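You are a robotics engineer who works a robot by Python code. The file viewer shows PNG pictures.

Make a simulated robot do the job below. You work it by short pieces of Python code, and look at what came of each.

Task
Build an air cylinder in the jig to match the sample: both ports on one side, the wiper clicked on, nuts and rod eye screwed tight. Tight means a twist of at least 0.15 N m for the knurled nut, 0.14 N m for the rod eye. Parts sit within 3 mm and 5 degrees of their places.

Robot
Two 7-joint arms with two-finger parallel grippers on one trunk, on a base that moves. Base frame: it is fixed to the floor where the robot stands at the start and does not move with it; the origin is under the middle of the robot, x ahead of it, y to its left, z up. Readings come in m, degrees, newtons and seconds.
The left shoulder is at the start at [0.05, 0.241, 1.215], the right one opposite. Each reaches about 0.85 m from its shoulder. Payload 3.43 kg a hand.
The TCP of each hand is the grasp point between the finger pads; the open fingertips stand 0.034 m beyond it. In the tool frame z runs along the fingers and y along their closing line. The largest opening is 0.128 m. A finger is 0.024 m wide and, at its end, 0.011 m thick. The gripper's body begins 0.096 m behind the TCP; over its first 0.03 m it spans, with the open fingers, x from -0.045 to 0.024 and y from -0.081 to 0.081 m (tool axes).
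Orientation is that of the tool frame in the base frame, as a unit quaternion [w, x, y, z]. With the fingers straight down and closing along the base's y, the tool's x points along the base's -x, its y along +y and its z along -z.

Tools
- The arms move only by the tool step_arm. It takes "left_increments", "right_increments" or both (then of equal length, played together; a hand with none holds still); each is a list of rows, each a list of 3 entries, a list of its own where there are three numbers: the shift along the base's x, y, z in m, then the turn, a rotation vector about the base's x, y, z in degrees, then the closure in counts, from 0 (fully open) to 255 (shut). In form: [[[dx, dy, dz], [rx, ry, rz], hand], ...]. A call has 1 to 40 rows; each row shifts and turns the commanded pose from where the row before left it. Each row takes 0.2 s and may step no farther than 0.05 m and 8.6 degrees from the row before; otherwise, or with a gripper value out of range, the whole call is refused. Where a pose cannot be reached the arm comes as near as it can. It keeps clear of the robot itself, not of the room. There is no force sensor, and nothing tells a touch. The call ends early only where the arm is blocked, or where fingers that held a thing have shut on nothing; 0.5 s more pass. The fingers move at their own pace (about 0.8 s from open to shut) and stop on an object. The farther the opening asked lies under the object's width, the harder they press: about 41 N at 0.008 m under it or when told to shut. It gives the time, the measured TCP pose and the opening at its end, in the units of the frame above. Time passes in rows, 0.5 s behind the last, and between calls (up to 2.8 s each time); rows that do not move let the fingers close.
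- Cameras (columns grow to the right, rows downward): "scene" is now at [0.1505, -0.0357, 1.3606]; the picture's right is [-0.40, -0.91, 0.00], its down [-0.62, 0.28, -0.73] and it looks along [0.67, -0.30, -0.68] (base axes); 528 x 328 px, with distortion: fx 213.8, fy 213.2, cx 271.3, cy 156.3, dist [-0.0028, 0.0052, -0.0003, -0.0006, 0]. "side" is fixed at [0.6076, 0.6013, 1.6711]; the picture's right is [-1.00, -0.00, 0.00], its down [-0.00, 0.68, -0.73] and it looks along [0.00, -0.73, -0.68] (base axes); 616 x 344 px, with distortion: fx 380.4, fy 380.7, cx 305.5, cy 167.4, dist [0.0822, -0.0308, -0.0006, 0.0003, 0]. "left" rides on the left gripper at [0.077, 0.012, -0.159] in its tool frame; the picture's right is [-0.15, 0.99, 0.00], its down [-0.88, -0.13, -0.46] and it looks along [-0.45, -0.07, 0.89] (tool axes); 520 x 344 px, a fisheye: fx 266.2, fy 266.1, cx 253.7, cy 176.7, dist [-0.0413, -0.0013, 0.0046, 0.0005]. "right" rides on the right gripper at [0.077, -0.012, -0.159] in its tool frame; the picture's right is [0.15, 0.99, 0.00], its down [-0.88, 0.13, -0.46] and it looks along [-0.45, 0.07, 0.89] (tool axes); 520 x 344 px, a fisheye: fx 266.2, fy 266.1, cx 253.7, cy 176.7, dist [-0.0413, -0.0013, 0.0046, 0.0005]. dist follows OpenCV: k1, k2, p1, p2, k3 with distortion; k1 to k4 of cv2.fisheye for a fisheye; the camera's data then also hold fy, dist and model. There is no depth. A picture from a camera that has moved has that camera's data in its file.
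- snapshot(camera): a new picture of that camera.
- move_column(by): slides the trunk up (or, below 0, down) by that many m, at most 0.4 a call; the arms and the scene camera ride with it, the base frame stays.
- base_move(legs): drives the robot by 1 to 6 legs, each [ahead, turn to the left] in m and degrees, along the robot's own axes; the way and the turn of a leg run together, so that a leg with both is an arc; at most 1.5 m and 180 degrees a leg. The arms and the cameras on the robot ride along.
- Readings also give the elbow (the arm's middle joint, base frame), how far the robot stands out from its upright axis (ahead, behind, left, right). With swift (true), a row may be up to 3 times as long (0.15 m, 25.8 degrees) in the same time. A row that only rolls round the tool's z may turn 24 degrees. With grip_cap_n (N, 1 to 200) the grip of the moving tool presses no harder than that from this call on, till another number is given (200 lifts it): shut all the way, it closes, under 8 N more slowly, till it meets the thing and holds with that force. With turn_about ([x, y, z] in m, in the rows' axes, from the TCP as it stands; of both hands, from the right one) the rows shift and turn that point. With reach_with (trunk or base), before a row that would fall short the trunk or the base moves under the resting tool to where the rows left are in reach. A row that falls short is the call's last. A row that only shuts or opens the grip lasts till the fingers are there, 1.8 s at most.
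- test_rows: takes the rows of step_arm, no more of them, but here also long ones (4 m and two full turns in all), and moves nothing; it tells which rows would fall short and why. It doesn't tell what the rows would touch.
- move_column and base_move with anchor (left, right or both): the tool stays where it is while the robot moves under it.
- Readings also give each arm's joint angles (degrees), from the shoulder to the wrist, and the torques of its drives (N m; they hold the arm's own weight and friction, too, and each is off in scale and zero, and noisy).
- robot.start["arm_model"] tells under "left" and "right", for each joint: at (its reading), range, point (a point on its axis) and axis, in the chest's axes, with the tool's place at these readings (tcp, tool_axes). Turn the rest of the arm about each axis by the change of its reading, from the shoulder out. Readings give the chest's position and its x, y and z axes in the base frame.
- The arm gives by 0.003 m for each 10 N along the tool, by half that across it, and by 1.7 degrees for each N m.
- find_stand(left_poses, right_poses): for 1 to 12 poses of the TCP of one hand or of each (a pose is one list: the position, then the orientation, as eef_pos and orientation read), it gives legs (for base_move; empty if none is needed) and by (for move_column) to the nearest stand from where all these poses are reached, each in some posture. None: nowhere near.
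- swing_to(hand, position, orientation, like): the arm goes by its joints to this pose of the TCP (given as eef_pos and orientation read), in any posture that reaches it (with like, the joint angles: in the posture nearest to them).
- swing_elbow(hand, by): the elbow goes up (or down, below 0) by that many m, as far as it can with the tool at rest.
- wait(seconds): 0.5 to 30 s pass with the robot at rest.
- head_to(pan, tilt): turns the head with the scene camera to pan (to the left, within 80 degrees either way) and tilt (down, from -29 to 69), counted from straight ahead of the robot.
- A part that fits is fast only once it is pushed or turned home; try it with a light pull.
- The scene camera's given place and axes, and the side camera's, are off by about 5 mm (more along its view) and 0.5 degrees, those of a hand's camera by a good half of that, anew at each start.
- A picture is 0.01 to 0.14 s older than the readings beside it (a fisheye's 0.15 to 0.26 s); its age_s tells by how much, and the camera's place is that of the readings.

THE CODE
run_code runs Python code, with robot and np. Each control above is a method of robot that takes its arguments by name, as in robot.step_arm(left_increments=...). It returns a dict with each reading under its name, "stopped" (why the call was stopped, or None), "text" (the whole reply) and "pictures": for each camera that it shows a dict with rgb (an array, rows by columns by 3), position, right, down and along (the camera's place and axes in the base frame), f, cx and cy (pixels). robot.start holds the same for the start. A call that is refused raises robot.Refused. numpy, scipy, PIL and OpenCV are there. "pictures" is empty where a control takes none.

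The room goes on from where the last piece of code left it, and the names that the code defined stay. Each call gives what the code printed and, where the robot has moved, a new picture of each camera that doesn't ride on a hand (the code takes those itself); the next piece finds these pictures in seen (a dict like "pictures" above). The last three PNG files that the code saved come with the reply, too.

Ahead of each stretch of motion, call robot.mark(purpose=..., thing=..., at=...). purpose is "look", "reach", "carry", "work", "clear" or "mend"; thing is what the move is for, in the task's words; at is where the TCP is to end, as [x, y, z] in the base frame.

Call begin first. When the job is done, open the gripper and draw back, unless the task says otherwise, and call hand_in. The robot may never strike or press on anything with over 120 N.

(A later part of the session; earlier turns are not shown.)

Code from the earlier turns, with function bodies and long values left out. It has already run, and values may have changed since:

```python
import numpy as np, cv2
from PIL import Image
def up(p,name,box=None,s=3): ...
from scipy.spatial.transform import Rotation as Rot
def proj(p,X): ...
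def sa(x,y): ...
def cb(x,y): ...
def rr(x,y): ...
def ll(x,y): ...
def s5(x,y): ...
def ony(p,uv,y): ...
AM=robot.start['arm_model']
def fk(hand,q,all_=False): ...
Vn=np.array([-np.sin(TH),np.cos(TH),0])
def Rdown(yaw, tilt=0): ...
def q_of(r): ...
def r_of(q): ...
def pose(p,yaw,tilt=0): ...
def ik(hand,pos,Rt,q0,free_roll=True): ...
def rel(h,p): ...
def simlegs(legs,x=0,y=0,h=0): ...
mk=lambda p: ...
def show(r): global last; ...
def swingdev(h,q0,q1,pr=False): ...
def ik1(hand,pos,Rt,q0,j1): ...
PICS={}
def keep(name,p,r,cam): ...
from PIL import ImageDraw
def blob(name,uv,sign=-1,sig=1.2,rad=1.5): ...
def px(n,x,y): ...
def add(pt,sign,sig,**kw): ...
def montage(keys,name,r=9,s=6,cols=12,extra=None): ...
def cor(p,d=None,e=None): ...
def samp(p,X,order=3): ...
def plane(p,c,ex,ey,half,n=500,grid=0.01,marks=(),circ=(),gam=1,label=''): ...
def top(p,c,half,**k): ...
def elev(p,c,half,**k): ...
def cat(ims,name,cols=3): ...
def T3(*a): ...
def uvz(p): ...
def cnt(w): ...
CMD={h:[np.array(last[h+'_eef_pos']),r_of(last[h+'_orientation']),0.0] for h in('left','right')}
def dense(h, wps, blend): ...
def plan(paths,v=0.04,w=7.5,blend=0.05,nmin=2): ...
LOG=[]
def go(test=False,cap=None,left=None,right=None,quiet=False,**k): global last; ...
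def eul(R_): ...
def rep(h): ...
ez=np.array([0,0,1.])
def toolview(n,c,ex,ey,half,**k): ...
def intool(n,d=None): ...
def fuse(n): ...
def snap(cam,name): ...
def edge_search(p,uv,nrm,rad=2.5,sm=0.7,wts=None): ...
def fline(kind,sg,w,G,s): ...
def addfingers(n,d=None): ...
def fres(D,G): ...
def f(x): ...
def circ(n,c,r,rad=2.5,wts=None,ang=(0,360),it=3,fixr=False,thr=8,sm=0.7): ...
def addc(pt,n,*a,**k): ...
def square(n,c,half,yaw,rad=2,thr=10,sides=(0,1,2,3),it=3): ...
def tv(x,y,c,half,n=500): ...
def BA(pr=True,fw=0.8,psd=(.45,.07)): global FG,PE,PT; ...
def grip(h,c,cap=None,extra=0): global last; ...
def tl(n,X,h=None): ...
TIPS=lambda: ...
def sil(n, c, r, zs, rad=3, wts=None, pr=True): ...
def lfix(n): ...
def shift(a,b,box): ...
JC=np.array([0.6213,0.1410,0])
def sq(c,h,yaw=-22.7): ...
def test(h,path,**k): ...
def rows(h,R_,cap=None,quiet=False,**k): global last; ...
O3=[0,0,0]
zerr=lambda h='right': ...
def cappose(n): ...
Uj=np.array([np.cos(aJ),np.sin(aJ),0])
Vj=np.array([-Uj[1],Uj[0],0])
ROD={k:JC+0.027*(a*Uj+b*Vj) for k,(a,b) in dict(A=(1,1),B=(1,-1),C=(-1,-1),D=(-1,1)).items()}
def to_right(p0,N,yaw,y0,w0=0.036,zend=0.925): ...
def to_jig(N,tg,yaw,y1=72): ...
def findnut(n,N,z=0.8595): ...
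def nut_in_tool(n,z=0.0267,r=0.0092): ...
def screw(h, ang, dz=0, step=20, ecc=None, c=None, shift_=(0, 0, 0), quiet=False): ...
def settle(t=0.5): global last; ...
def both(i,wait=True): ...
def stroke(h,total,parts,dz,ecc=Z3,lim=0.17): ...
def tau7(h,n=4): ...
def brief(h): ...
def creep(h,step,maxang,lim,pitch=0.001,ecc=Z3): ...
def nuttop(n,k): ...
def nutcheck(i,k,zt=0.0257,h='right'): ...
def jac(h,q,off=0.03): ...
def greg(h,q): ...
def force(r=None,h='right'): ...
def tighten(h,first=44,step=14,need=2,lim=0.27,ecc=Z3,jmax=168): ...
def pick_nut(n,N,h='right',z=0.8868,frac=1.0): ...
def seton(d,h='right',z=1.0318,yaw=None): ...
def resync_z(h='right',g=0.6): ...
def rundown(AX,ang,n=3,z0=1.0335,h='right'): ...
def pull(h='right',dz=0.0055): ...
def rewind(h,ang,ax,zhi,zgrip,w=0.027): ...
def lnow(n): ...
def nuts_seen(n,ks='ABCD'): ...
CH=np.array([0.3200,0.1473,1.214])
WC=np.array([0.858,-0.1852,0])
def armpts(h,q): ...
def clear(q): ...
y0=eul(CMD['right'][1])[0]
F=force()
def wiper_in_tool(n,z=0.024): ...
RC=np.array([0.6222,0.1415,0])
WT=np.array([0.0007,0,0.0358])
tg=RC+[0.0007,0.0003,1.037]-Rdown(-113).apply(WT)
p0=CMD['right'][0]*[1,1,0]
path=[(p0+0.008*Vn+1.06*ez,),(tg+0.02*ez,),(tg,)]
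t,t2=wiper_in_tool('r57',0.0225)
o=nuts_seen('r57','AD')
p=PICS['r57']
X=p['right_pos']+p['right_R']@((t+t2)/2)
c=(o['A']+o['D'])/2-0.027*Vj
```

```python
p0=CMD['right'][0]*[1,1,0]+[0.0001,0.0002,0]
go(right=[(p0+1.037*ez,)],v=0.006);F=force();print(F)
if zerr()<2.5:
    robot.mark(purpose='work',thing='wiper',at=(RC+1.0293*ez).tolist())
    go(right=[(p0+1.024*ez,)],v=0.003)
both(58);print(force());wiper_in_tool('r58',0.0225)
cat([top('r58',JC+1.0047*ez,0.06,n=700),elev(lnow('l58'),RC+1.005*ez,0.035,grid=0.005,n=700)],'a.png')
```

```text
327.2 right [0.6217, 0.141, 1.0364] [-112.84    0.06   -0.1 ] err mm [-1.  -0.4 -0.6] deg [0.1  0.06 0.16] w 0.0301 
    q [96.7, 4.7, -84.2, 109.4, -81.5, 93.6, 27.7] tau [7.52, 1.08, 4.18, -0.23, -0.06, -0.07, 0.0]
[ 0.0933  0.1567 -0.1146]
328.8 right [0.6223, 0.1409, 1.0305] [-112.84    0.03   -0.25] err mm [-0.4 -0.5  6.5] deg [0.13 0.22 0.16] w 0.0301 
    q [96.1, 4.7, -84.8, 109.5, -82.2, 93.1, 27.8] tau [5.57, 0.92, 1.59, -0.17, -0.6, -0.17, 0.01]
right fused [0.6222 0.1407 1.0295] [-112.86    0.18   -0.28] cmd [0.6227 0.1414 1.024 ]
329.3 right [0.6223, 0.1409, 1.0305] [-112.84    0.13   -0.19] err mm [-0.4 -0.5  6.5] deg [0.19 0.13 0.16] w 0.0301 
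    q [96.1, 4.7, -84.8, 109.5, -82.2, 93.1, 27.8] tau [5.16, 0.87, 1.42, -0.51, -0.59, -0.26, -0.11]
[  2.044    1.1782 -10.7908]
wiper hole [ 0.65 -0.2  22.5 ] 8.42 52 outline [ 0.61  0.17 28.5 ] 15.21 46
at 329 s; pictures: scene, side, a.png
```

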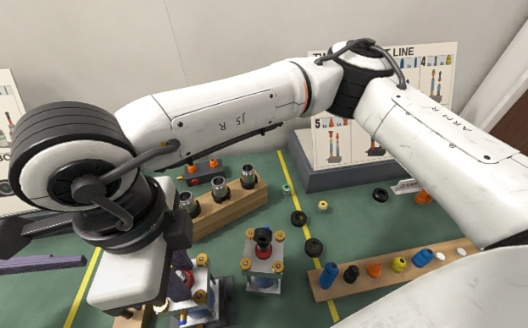

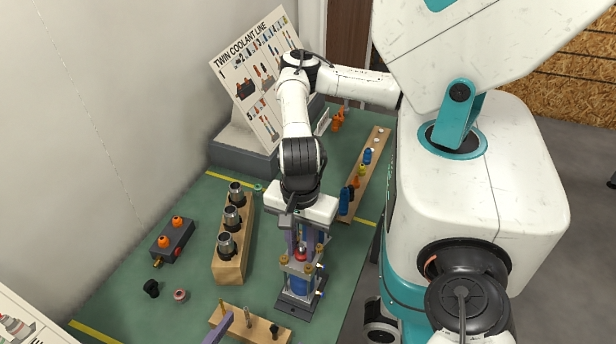

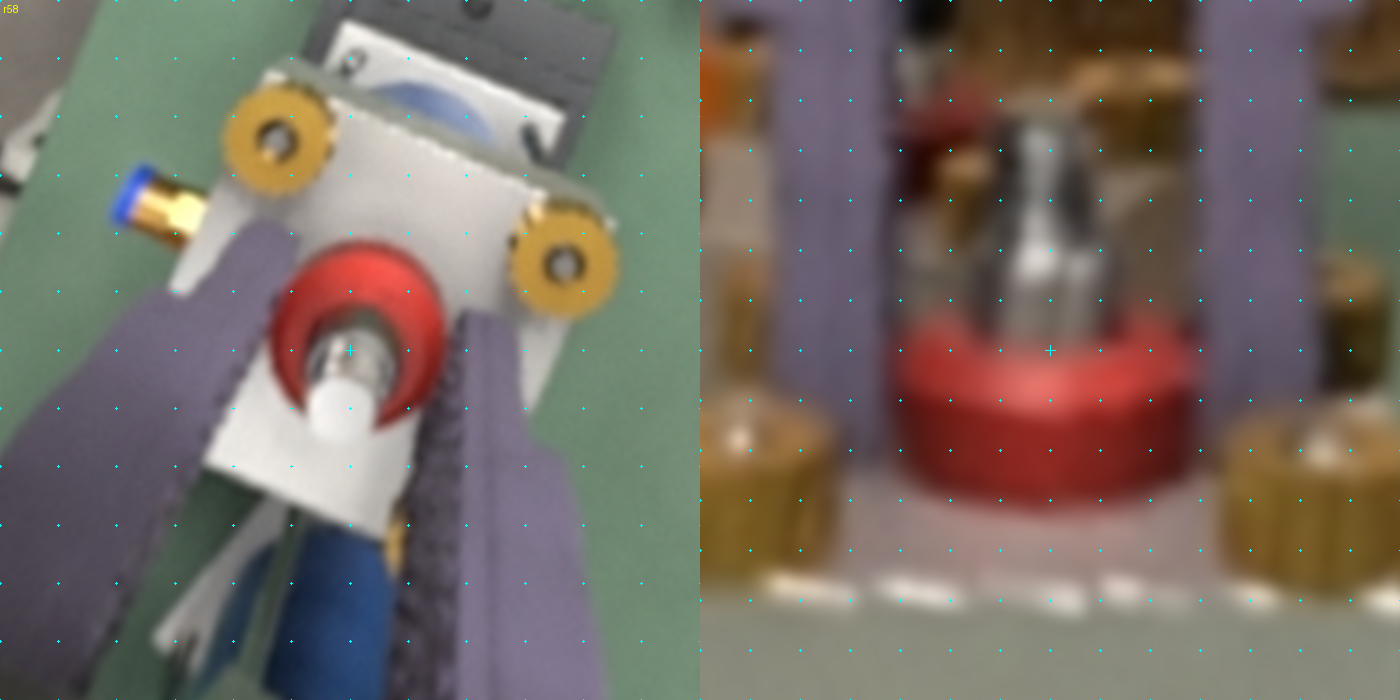

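```python
rows('right',[([0,0,-0.0025],O3,255)]*2);settle();print(last['right_eef_pos'],force())
z0=last['right_eef_pos'][2]
go(right=[(p0+(z0+0.0035)*ez,)],v=0.005)
both(59);print(force());wiper_in_tool('r59',0.0225)
cat([elev(lnow('l58'),RC+1.005*ez,0.035,grid=0.005,n=700),elev(lnow('l59'),RC+1.005*ez,0.035,grid=0.005,n=700)],'a.png')
```

```text
329.9 right [0.6223, 0.1409, 1.0304] [-112.84    0.29   -0.22] err mm [-0.4 -0.5 11.4] deg [0.35 0.09 0.16] w 0.0301 
    q [95.9, 4.8, -84.8, 109.6, -82.4, 93.0, 27.8] tau [2.72, 0.24, -1.43, 0.04, -0.85, -0.83, 0.0]
[0.6222, 0.1408, 1.0304] [  2.4309   2.5804 -20.751 ]
332.0 right [0.6217, 0.1401, 1.0303] [-112.75    0.22   -0.54] err mm [-1.  -1.3 -3.6] deg [0.41 0.41 0.25] w 0.0301 
    q [96.1, 5.0, -84.7, 109.6, -82.0, 93.1, 27.5] tau [9.01, 1.98, 6.03, -1.1, -0.27, 0.67, -0.03]
right fused [0.6216 0.1391 1.033 ] [-112.94    0.19   -0.28] cmd [0.6227 0.1414 1.0339]
332.5 right [0.6215, 0.1397, 1.0329] [-112.75    0.09   -0.35] err mm [-1.2 -1.7 -1. ] deg [0.22 0.29 0.25] w 0.0301 
    q [96.3, 4.9, -84.4, 109.5, -81.8, 93.3, 27.6] tau [8.21, 1.01, 4.44, -1.03, -0.48, 0.5, 0.01]
[ 1.9027 -1.5627  1.8034]
wiper hole [ 0.63 -0.15 22.5 ] 8.47 48 outline [ 0.59  0.19 28.5 ] 15.2 45
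at 333 s; pictures: scene, side, a.png
```

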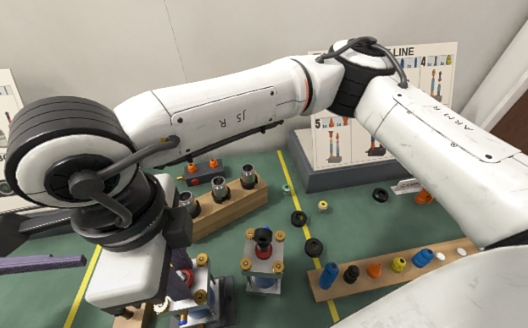

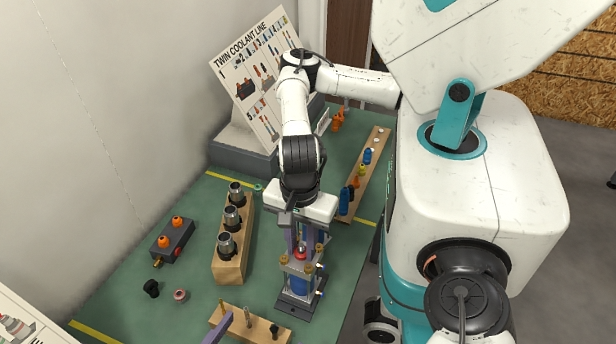

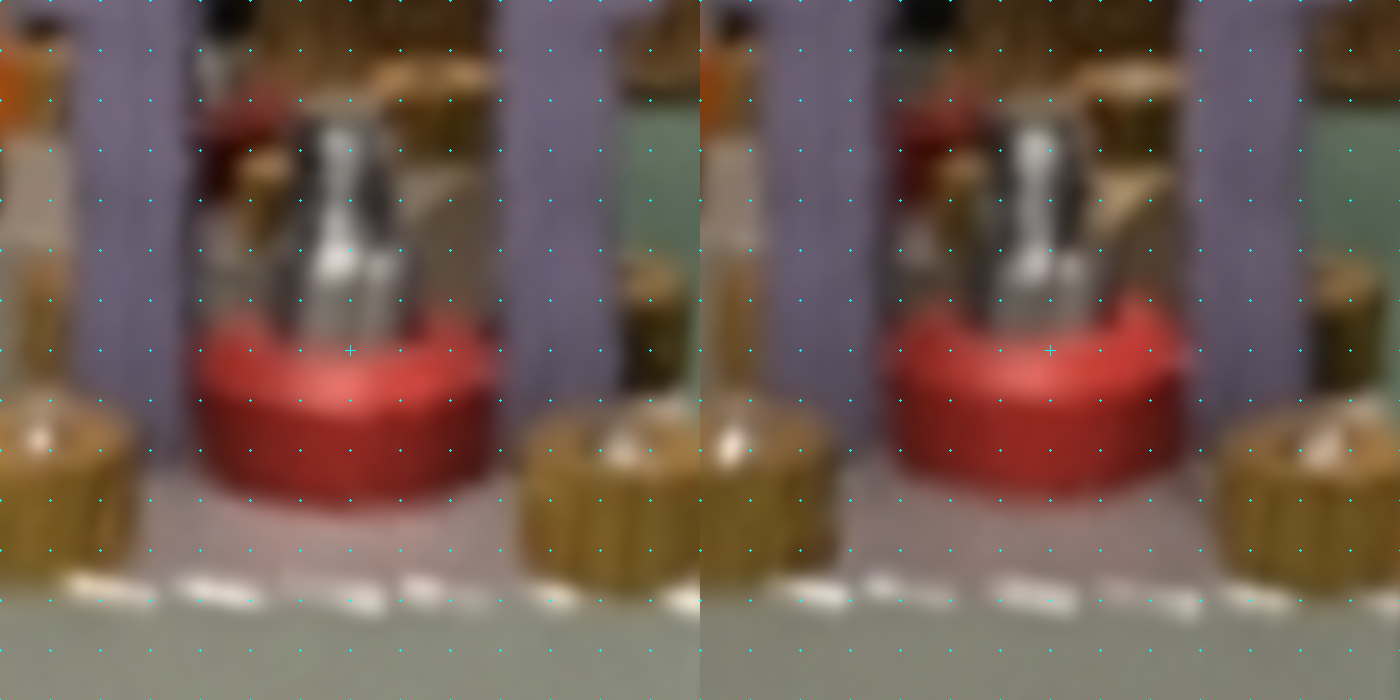

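```python
print('force when it still held',force(LOG[-1]))
robot.mark(purpose='mend',thing='wiper',at=(RC+1.0293*ez).tolist())
p0=p0+[-0.0004,0,0]
go(right=[(p0+1.041*ez,)],v=0.005);print(force())
go(right=[(p0+1.0325*ez,)],v=0.004);print(force())
for z in(1.030,1.027,1.023,1.018):
    rows('right',[([0,0,z-CMD['right'][0][2]],O3,255)],quiet=True);settle();print(z,last['right_eef_pos'],force().round(1))
both(60,False);wiper_in_tool('r60',0.0225)
cat([elev(lnow('l58'),RC+1.005*ez,0.035,grid=0.005,n=700),elev(lnow('l60'),RC+1.005*ez,0.035,grid=0.005,n=700)],'a.png')
```

```text
force when it still held [ 1.279  -2.3462  7.575 ]
333.7 right [0.6225, 0.1405, 1.0404] [-112.84    0.16   -0.03] err mm [ 0.2 -0.9 -0.6] deg [ 0.16 -0.03  0.16] w 0.0301 
    q [97.0, 4.7, -83.7, 109.2, -81.0, 94.0, 27.7] tau [7.72, 0.67, 4.16, -0.45, -0.07, 0.12, -0.04]
[ 0.2184 -0.4146  0.3291]
334.9 right [0.6209, 0.141, 1.0318] [-112.84    0.16   -0.03] err mm [-1.4 -0.4 -0.7] deg [ 0.16 -0.03  0.16] w 0.0301 
    q [96.3, 4.7, -84.6, 109.6, -82.0, 93.3, 27.8] tau [7.35, 0.61, 4.25, -0.11, -0.11, -0.07, -0.02]
[ 0.1445  0.3122 -0.2289]
1.03 [0.621, 0.1408, 1.0295] [ 0.9  0.3 -2. ]
1.027 [0.621, 0.1408, 1.0295] [ 1.5  0.1 -6.8]
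1.023 [0.621, 0.1408, 1.0295] [  1.7   1.4 -14. ]
1.018 [0.6209, 0.1408, 1.0294] [  2.3   3.1 -22.6]
right fused [0.6213 0.14   1.0294] [-112.86    0.43   -0.02] cmd [0.6223 0.1414 1.018 ]
338.7 right [0.6209, 0.1408, 1.0294] [-112.84    0.41   -0.  ] err mm [-1.4 -0.6 11.4] deg [ 0.38 -0.16  0.16] w 0.0301 
    q [96.0, 4.8, -84.8, 109.7, -82.5, 93.0, 27.8] tau [2.86, -0.2, -1.71, -0.13, -0.7, -0.76, -0.06]
wiper hole [ 0.29 -0.05 22.5 ] 8.69 52 outline [ 1.34 -0.03 28.5 ] 14.43 54
at 339 s; pictures: scene, side, a.png
```

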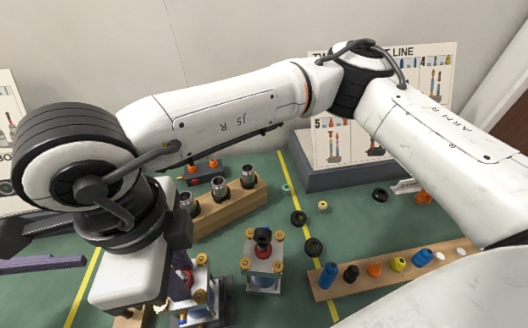

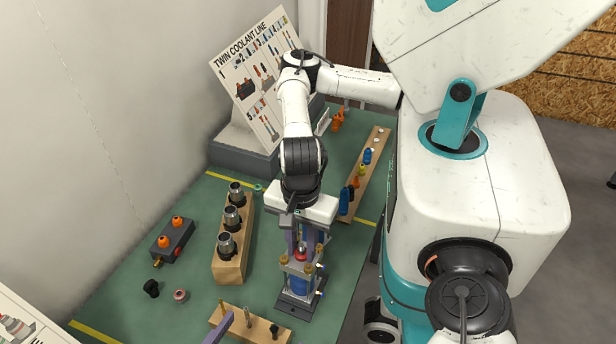

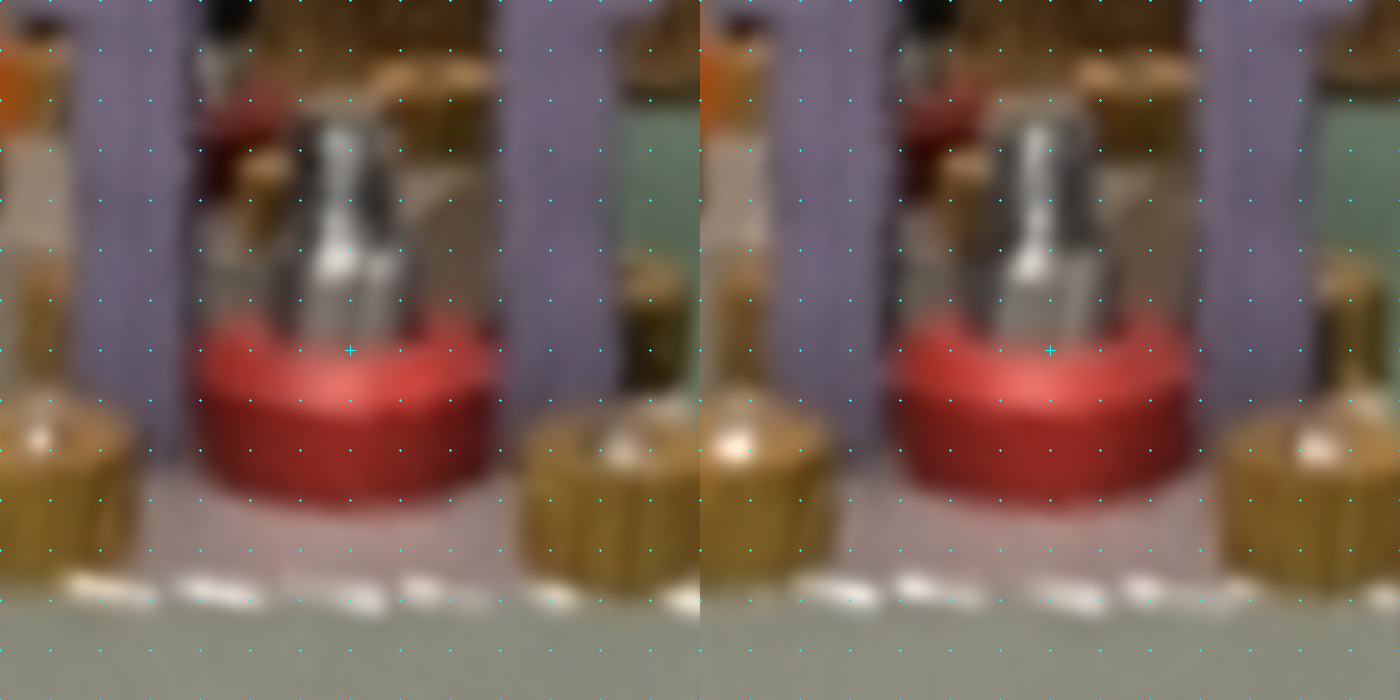

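```python
robot.mark(purpose='work',thing='wiper',at=(RC+1.0293*ez).tolist())
go(right=[(p0+1.0315*ez,)],v=0.005,quiet=True);settle();F=force();print(last['right_eef_pos'],F.round(1))
for i in range(2):
    if F[2]>2.5: break
    rows('right',[([0,0,min(0.0012,(3.5-F[2])*0.0005)],O3,255)],quiet=True);settle();F=force();print(CMD['right'][0][2],last['right_eef_pos'],F.round(1))
settle(1.0);print(last['right_eef_pos'],force().round(1))
both(61,False)
cat([elev(lnow('l60'),RC+1.005*ez,0.035,grid=0.005,n=700),elev(lnow('l61'),RC+1.005*ez,0.035,grid=0.005,n=700)],'a.png')
```

```text
[0.6218, 0.1402, 1.0306] [ 0.5 -0.9  2.4]
1.0320364850291739 [0.6221, 0.1402, 1.0307] [-0.5  0.3  2.1]
1.0327128816241324 [0.6219, 0.1403, 1.0307] [-1.1  1.8  4.2]
[0.6219, 0.1404, 1.0307] [-0.9  1.5  4.1]
right fused [0.622  0.14   1.0307] [-113.01    0.18    0.41] cmd [0.6223 0.1414 1.0327]
343.1 right [0.6219, 0.1404, 1.0307] [-113.      0.06    0.32] err mm [-0.4 -1.  -2. ] deg [-0.06 -0.32 -0.  ] w 0.0301 
    q [96.4, 4.6, -84.9, 109.9, -82.6, 93.2, 28.3] tau [8.2, 0.75, 5.62, -0.52, 0.23, -0.47, -0.11]
at 343 s; pictures: scene, side, a.png
```

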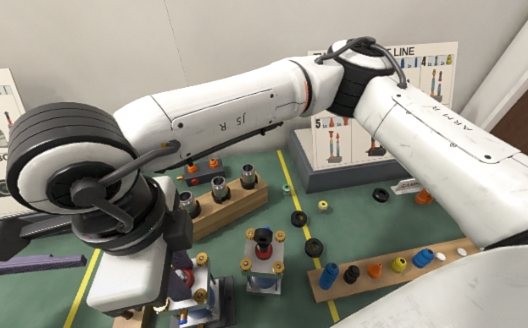

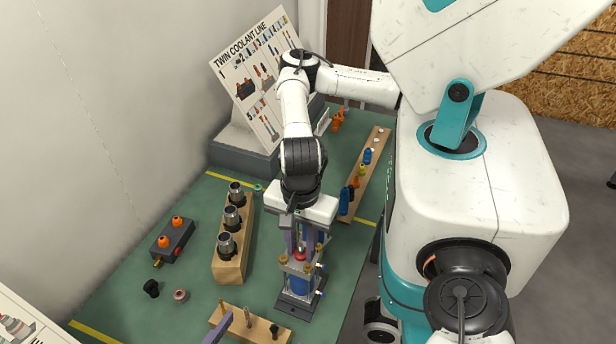

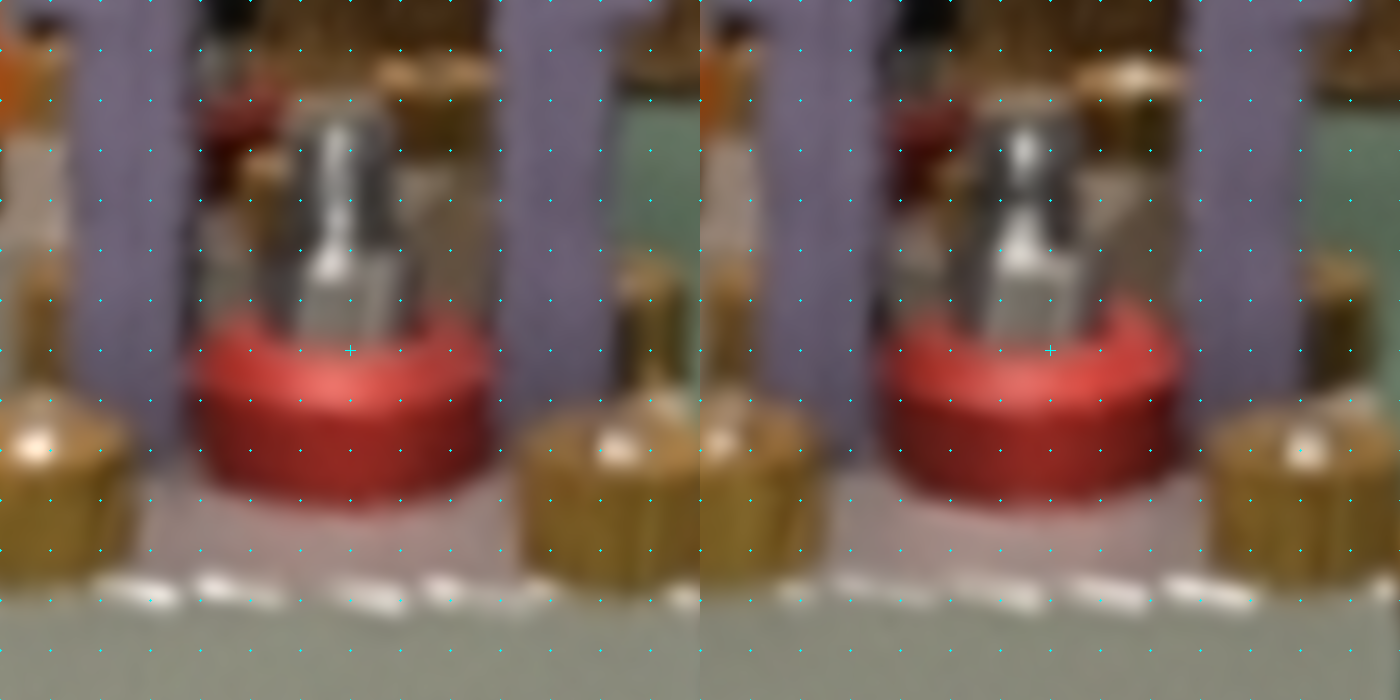

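```python
snap('scene','c62');snap('side','s62')
ims=[Image.fromarray(PICS[n]['rgb']).resize((PICS[n]['rgb'].shape[1]*2,PICS[n]['rgb'].shape[0]*2),Image.LANCZOS) for n in ['c62','s62']]
ims[0].save('a.png');ims[1].save('b.png')
```

```text
at 343 s; pictures: a.png, b.png
```

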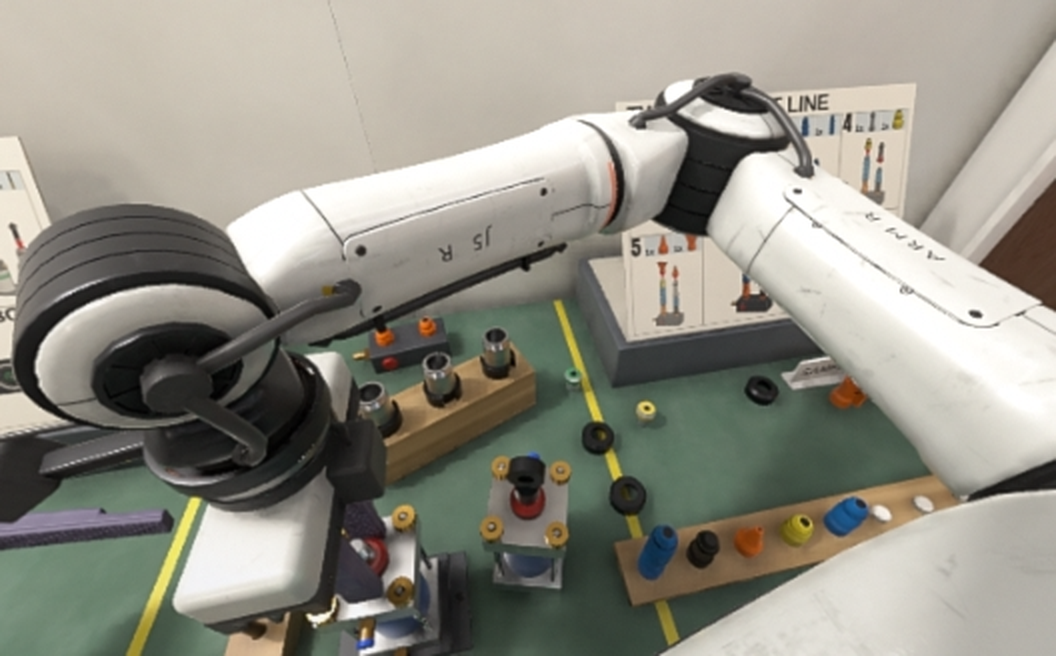

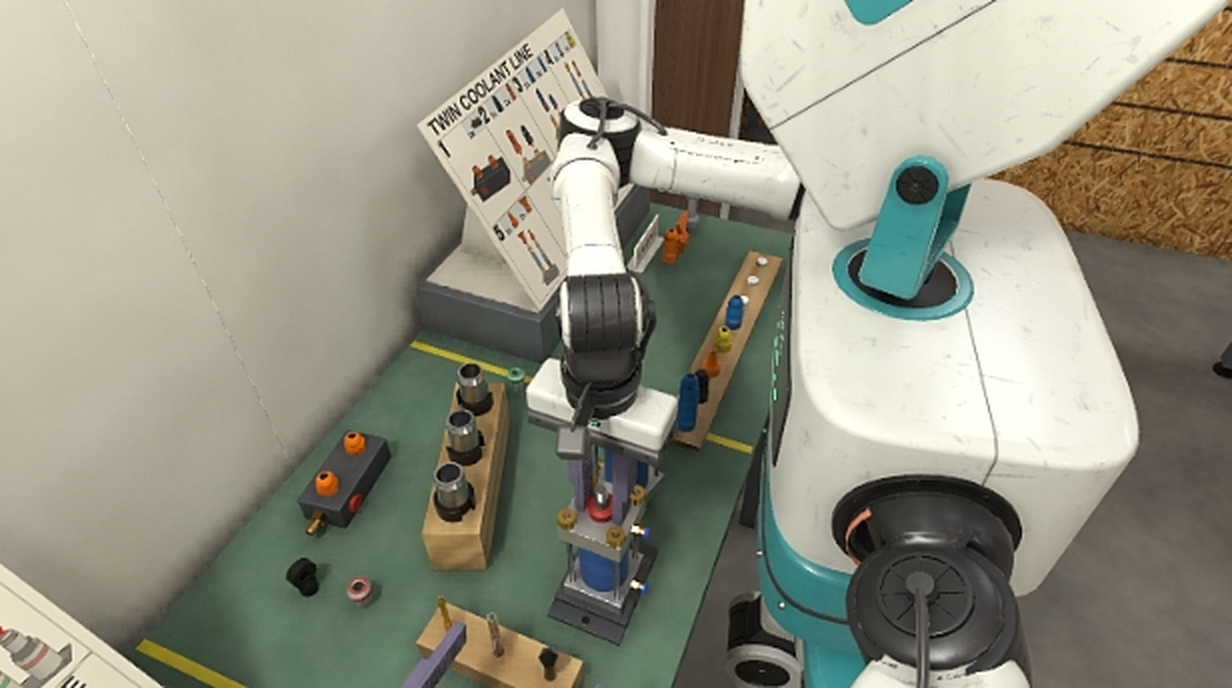

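```python
E0=np.array([0.957,0.145,0.875])
ims=[elev(n,E0,0.05,n=330,gam=0.5) for n in ['r2','r3','r5','r7','c2','c21','s62','l3','s_side']]
cat(ims,'a.png')
for n in ['r2','r3','r5','r7','c2','c21','s62','l3','s_side']:
    q=cor(n);d=E0-q['position'];print(n,q['position'].round(3),'az',np.degrees(np.arctan2(d[1],d[0])).round(1),'el',np.degrees(np.arctan2(-d[2],np.hypot(*d[:2]))).round(1),np.linalg.norm(d).round(3))
```

```text
r2 [ 0.626 -0.105  1.303] az 37.0 el 45.9 0.596
r3 [ 0.814 -0.092  1.183] az 58.9 el 48.1 0.414
r5 [ 0.816 -0.09   1.095] az 59.1 el 38.8 0.352
r7 [ 0.845 -0.114  1.083] az 66.5 el 36.4 0.35
c2 [0.454 0.09  1.371] az 6.2 el 44.4 0.708
c21 [0.455 0.09  1.37 ] az 6.2 el 44.4 0.708
s62 [0.606 0.595 1.667] az -52.1 el 54.2 0.977
l3 [0.725 0.416 1.103] az -49.4 el 32.6 0.423
s_side [0.606 0.595 1.667] az -52.1 el 54.2 0.977
at 343 s; pictures: a.png
```

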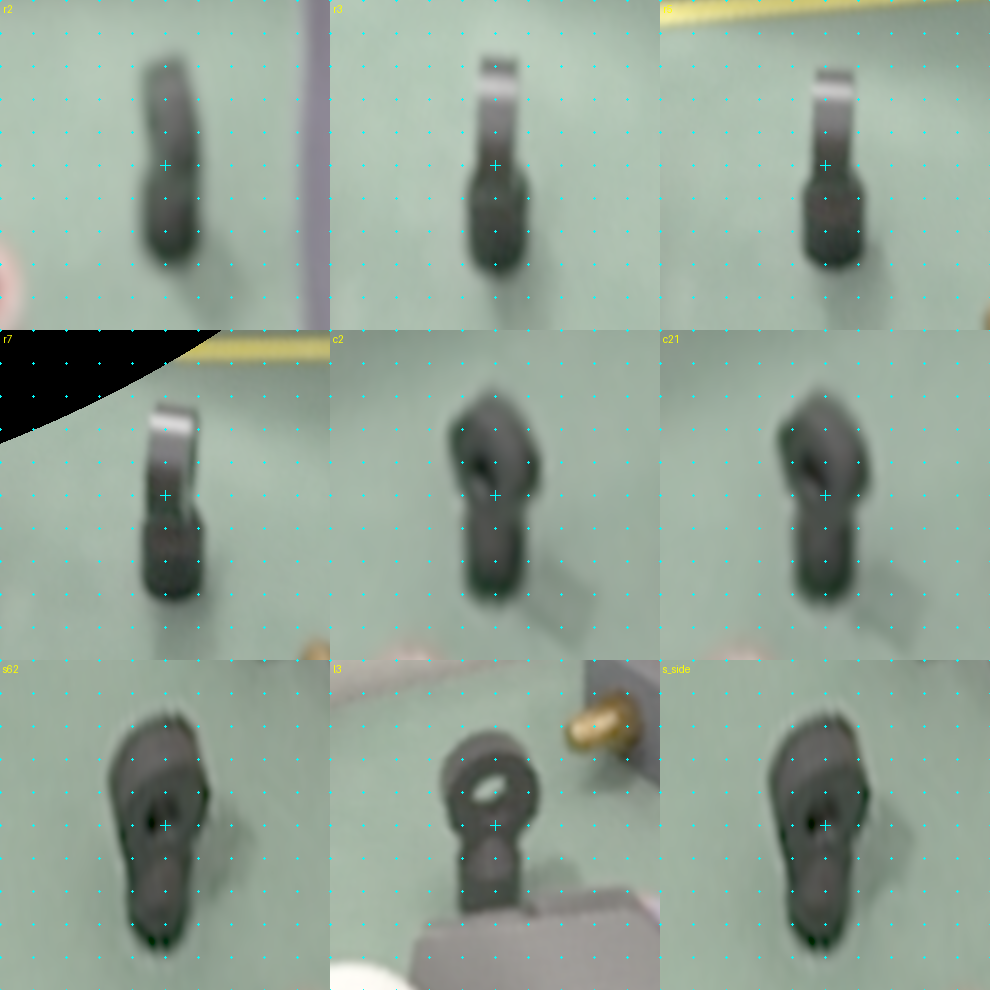

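```python
EY=np.array([0.959,0.145,0.8495])
print(last['right_joint angles'],last['left_joint angles'],last.get('chest_pos'),CH,[k for k in last.keys()])
pl=[(np.array([0.79,0.245,1.035]),Rdown(60,-22),cnt(0.07)),(EY+0.115*ez,Rdown(58),cnt(0.04))]
test('left',pl+[(EY+0.059*ez,None,None)])
pr=[(np.r_[RC[:2],1.10],None,cnt(0.04)),(np.array([0.645,0.03,1.135]),Rdown(-15,10),None),(np.array([0.645,-0.075,1.11]),Rdown(90,45),0)]
test('right',pr)
print(AM['left']['range'],AM['right']['range'])
```

```text
[96.4, 4.6, -84.9, 109.9, -82.6, 93.2, 28.3] [66.6, 78.0, -92.1, 95.5, -16.2, 79.5, -112.7] None [0.32   0.1473 1.214 ] ['stopped', 'text', 't', 'left_eef_pos', 'left_orientation', 'left_gripper_width', 'left_joint angles', 'left_joint torques', 'left_elbow', 'right_eef_pos', 'right_orientation', 'right_gripper_width', 'right_joint angles', 'right_joint torques', 'right_elbow', 'trunk travel left (down, up)', 'robot x, y, heading', 'stands out', 'chest position', 'chest axes', 'head pan, tilt', 'pictures']
12 every row is in reach 
21 right hand would fall short: row 18, 19, 20, 21 (row 18: joint 6, 7 at its end (1 is at the shoulder); short by 0.011 m and 12.0 degrees; another posture of the arm reaches the last pose; wi [ 0.645 -0.056  1.115]
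[[-66.0, 170.0], [-23.0, 147.0], [-147.0, 147.0], [2.0, 144.0], [-164.0, 164.0], [-115.0, 115.0], [-172.0, 172.0]] [[-66.0, 170.0], [-23.0, 147.0], [-147.0, 147.0], [2.0, 144.0], [-164.0, 164.0], [-115.0, 115.0], [-172.0, 172.0]]
at 343 s; pictures: scene, side
```

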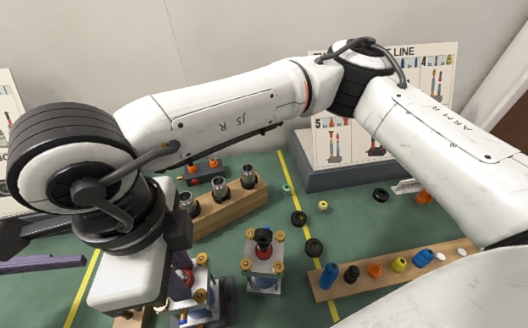

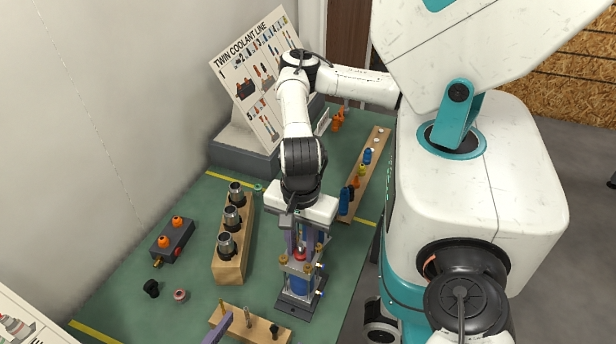

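```python
for yaw,tilt,p in [(-270,35,(0.645,-0.075,1.11)),(-275,35,(0.62,-0.085,1.10)),(-265,30,(0.66,-0.075,1.10)),(-280,40,(0.58,-0.085,1.10))]:
    pr=[(np.r_[RC[:2],1.10],None,cnt(0.04)),(np.array([0.645,0.03,1.125]),Rdown(-190,5),None),(np.array(p),Rdown(yaw,tilt),0)]
    test('right',pr)
```

```text
17 every row is in reach 
18 every row is in reach 
17 every row is in reach 
18 every row is in reach
at 343 s; pictures: scene, side
```

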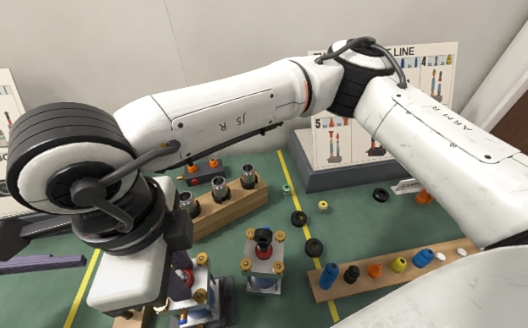

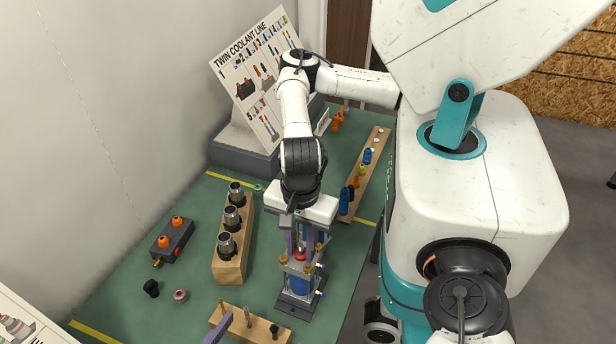

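```python
RP=np.array([0.645,-0.075,1.11])
robot.mark(purpose='clear',thing='wiper',at=RP.tolist())
rows('right',[([0,0,-0.0022],O3,255),(O3,O3,cnt(0.0385)),(O3,O3,cnt(0.0385))])
assert last['right_gripper_width']>0.036
pr=[(np.r_[CMD['right'][0][:2],1.105],None,cnt(0.0385)),(np.array([0.645,0.03,1.125]),Rdown(-190,5),cnt(0.07)),(RP,Rdown(-270,35),0)]
go(right=pr,v=0.04,w=8.3,blend=0.025)
both(62)
print(last['right_elbow'])
up(PICS['r62'],'a.png',None,2);up(PICS['l62'],'b.png',None,2)
```

```text
344.2 right [0.6225, 0.1398, 1.0291] [-112.84   -0.13   -0.22] err mm [ 0.2 -1.6 -1.4] deg [-0.03  0.25  0.16] w 0.039 
    q [96.1, 4.6, -85.0, 109.3, -82.2, 93.3, 27.7] tau [7.22, 1.11, 4.34, -0.58, 0.01, 0.06, -0.08]
349.5 right [0.6448, -0.0764, 1.1089] [ 89.91 -34.9    0.03] err mm [-0.2 -1.4 -1.1] deg [-0.1   0.02 -0.08] w 0.1279 
    q [101.9, 66.1, -86.1, 117.7, -53.0, 76.9, 131.8] tau [6.43, -0.88, 4.23, -0.78, 0.39, -0.41, -0.08]
right fused [ 0.6444 -0.0767  1.1093] [ 90.04 -34.91   0.05] cmd [ 0.645 -0.075  1.11 ]
350.0 right [0.6449, -0.0765, 1.1092] [ 90.06 -34.97   0.06] err mm [-0.1 -1.5 -0.8] deg [-0.03  0.05  0.1 ] w 0.1279 
    q [101.9, 66.1, -86.1, 117.6, -53.0, 77.0, 131.8] tau [6.32, -1.65, 4.1, -0.76, 0.32, -0.54, -0.05]
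[0.413, -0.3954, 1.2422]
at 350 s; pictures: scene, side, a.png, b.png
```

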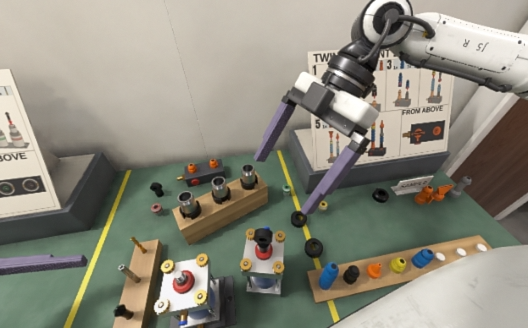

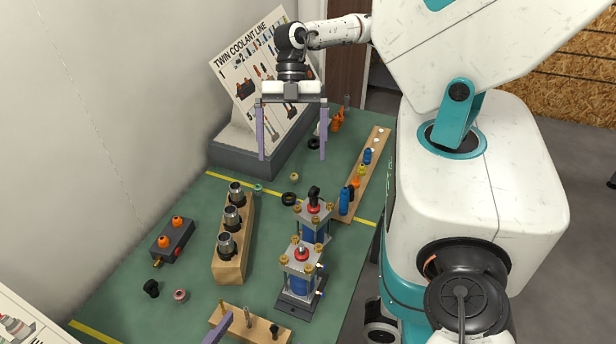

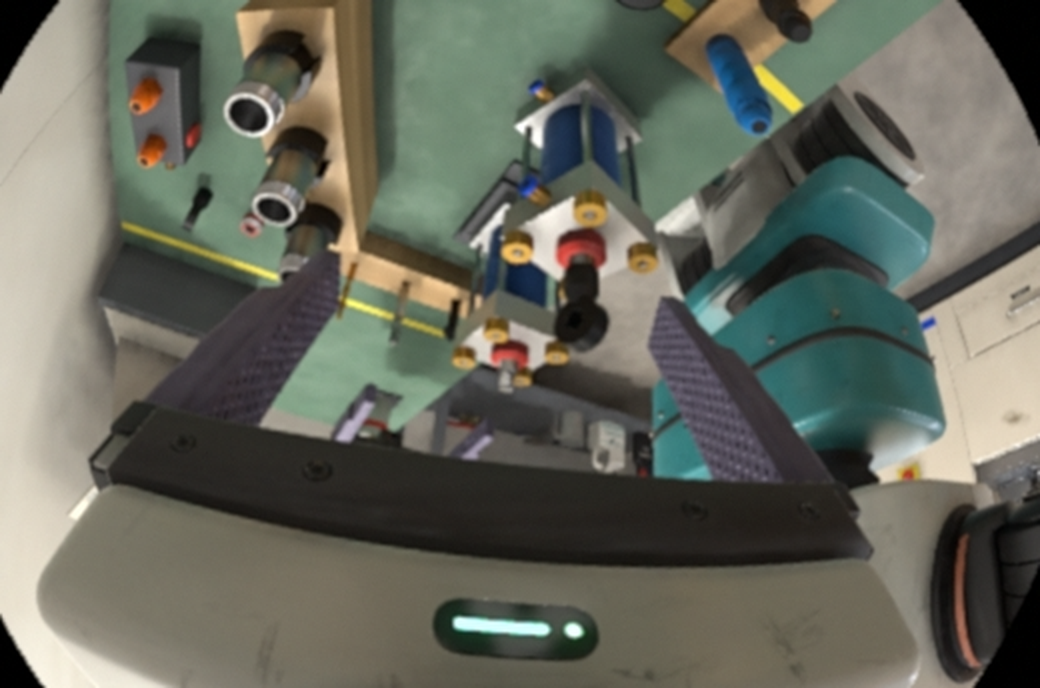

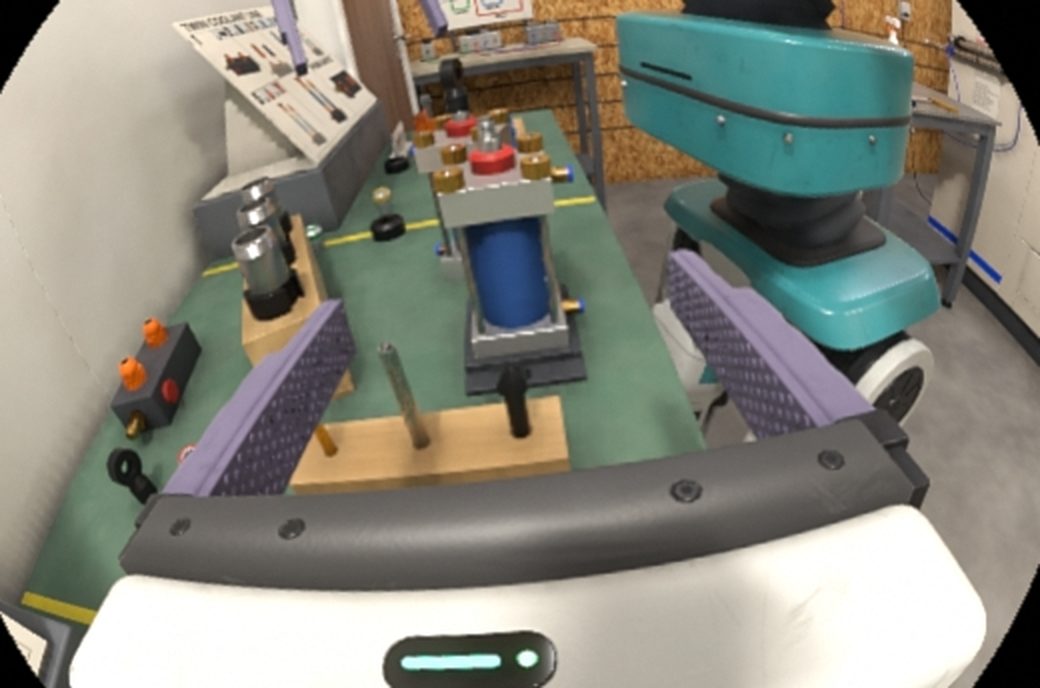

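```python
snap('scene','c63');snap('side','s63')
print(RC,ROD)
c=np.r_[RC[:2],1.02]
cat([elev(n,c,0.03,n=400,gam=0.8,marks=[np.r_[RC[:2],z] for z in (1.030,1.015,1.007,0.9935)]) for n in ['l62','r62','c63']]+[elev(n,EY+0.025*ez,0.04,n=400,gam=0.5,marks=[EY+z*ez for z in (0,0.02,0.035,0.05)]) for n in ['l62','r62']]+[elev('r62',[0.595,0.010,1.03],0.04,n=400,gam=0.5)],'a.png')
```

```text
[0.6222 0.1415 0.    ] {'A': array([0.6566, 0.1556, 0.    ]), 'B': array([0.6359, 0.1057, 0.    ]), 'C': array([0.586 , 0.1264, 0.    ]), 'D': array([0.6067, 0.1763, 0.    ])}
at 350 s; pictures: a.png
```

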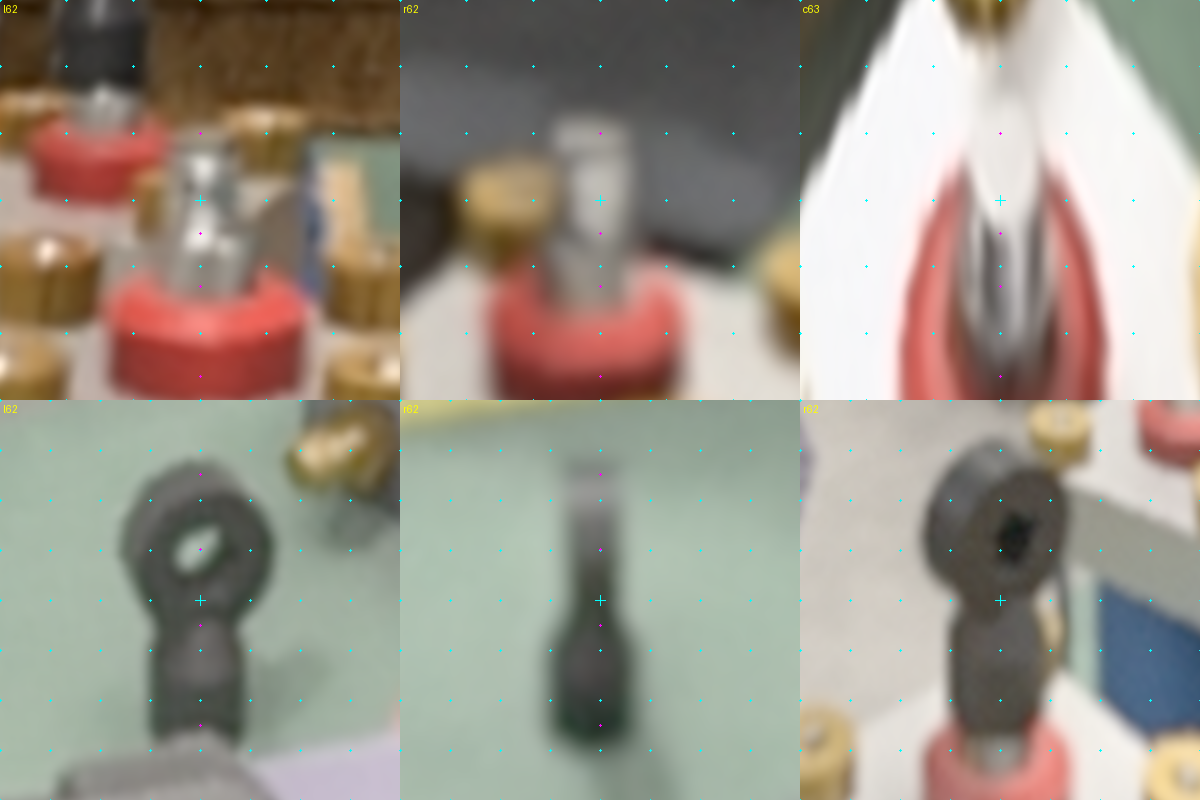

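```python
EY=np.array([0.9585,0.1457,0.8495])
robot.mark(purpose='reach',thing='rod eye',at=(EY+0.0595*ez).tolist())
rep('left')
pl=[(np.array([0.79,0.245,1.04]),Rdown(60,-22),cnt(0.08)),(np.array([0.93,0.162,1.01]),Rdown(58,-2),cnt(0.045)),(EY+0.105*ez,Rdown(58),cnt(0.04))]
go(left=pl,v=0.04,w=7.5,blend=0.05)
settle();snap('left','l64');snap('right','r64');rep('left')
up(PICS['l64'],'a.png',None,2)
cat([top('l64',EY+0.035*ez,0.04,gam=0.5),elev('l64',EY+0.025*ez,0.07,gam=0.5,marks=[EY+z*ez for z in (0,0.02,0.035,0.05)])],'b.png')
```

```text
350.0 left [0.6971, 0.3268, 1.0025] [67.   78.    0.38] err mm [-0.3  0.7  0.5] deg [ 0.04  0.07 -0.08] w 0.1278 
    q [66.5, 77.9, -92.1, 95.4, -16.2, 79.5, -112.9] tau [12.7, 3.08, 3.98, 0.47, 0.64, 0.28, 0.02]
353.6 left [0.9582, 0.1452, 0.955] [58.    0.1   0.06] err mm [-0.3 -0.5  0.5] deg [-0.06  0.1  -0.  ] w 0.041 
    q [91.0, 5.1, -99.7, 36.2, -81.5, 85.3, -80.9] tau [26.48, 0.77, 2.52, -1.23, -0.24, -0.11, 0.06]
354.1 left [0.9584, 0.1457, 0.9552] [58.15  0.1   0.06] err mm [-0.1  0.   0.7] deg [-0.06  0.1   0.15] w 0.041 
    q [91.1, 5.3, -99.7, 36.5, -81.5, 85.2, -80.7] tau [27.52, 1.01, 2.59, -0.91, -0.11, -0.08, 0.04]
at 354 s; pictures: scene, side, a.png, b.png
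```

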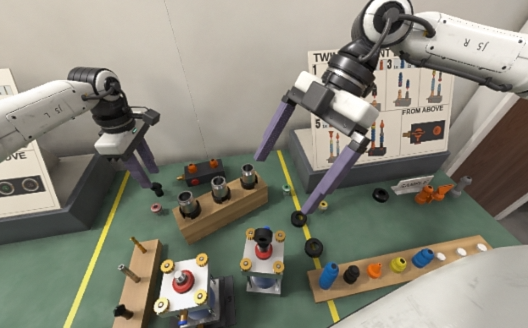

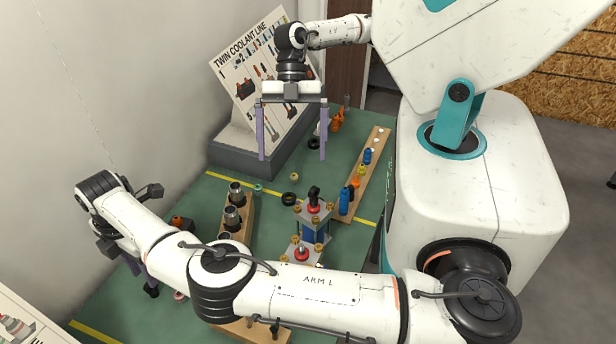

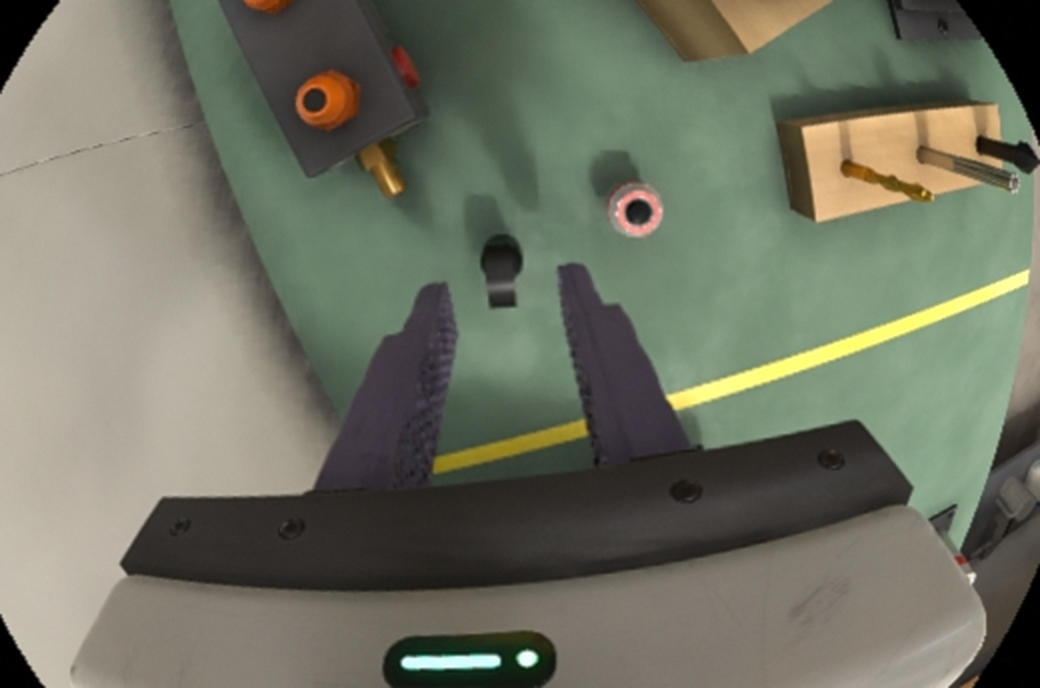

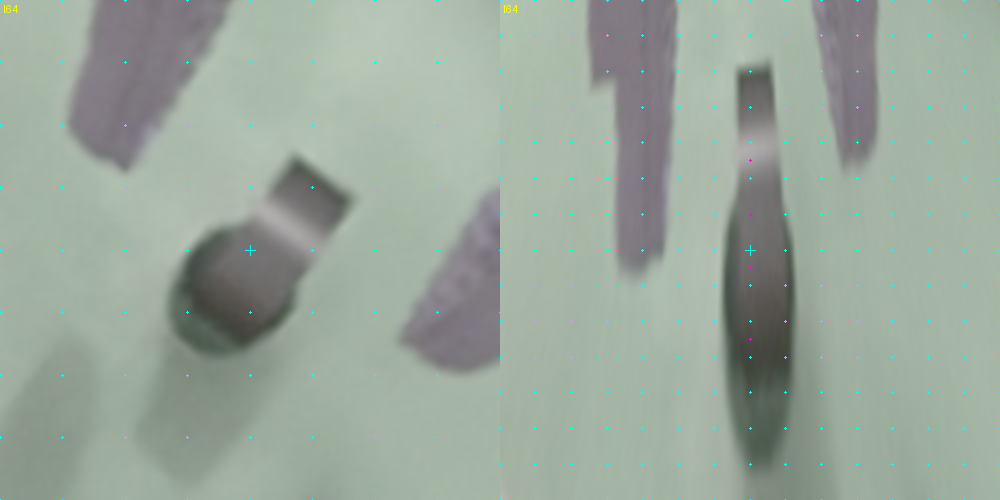

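```python
from scipy.ndimage import gaussian_filter
def eyesdf(P,dim):
    rs,hs,rr,hc,th=dim   # local: z up from its bottom, x along ring plane
    a=np.maximum(np.hypot(P[...,0],P[...,1])-rs,np.abs(P[...,2]-hs/2)-hs/2)
    b=np.maximum(np.hypot(P[...,0],P[...,2]-hc)-rr,np.abs(P[...,1])-th/2)
    return np.minimum(a,b)
def eyelines(o,Rm,dim):
    rs,hs,rr,hc,th=dim;t=np.linspace(0,2*np.pi,60);c,s=np.cos(t),np.sin(t);z=0*t
    L=[np.c_[rs*c,rs*s,z],np.c_[rs*c,rs*s,z+hs],np.c_[rr*c,z+th/2,hc+rr*s],np.c_[rr*c,z-th/2,hc+rr*s]]
    return [o+l@Rm.T for l in L]
def overlay(q,L,pad=8,n=500,gam=0.5,label=''):
    uv=[proj(q,l) for l in L];A=np.vstack(uv);c=(A.min(0)+A.max(0))/2;h=(A.max(0)-A.min(0)).max()/2+pad;k=n/2/h
    M=np.array([[1/k,0,c[0]-h+.5/k],[0,1/k,c[1]-h+.5/k]])
    a=cv2.warpAffine(q['rgb'],M,(n,n),flags=cv2.INTER_CUBIC|cv2.WARP_INVERSE_MAP);a=(255*(a/255.)**gam).astype(np.uint8)
    im=Image.fromarray(a);d=ImageDraw.Draw(im)
    for u in uv:
        for p in (u-c+h)*k: d.ellipse([p[0]-.7,p[1]-.7,p[0]+.7,p[1]+.7],fill=(255,0,255))
    d.text((3,3),label,fill=(255,255,0));return im
DIM=np.array([0.0095,0.021,0.0145,0.035,0.012])
Rz=lambda a:Rot.from_euler('z',a,degrees=True).as_matrix()
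E1=np.array([0.9603,0.1440,0.8495])
cat([overlay(cor(n),eyelines(E1,Rz(54),DIM),n=400,label=n) for n in ['l64','l62','r3','r5','r7','r62']],'a.png')
```

```text
at 354 s; pictures: a.png
```

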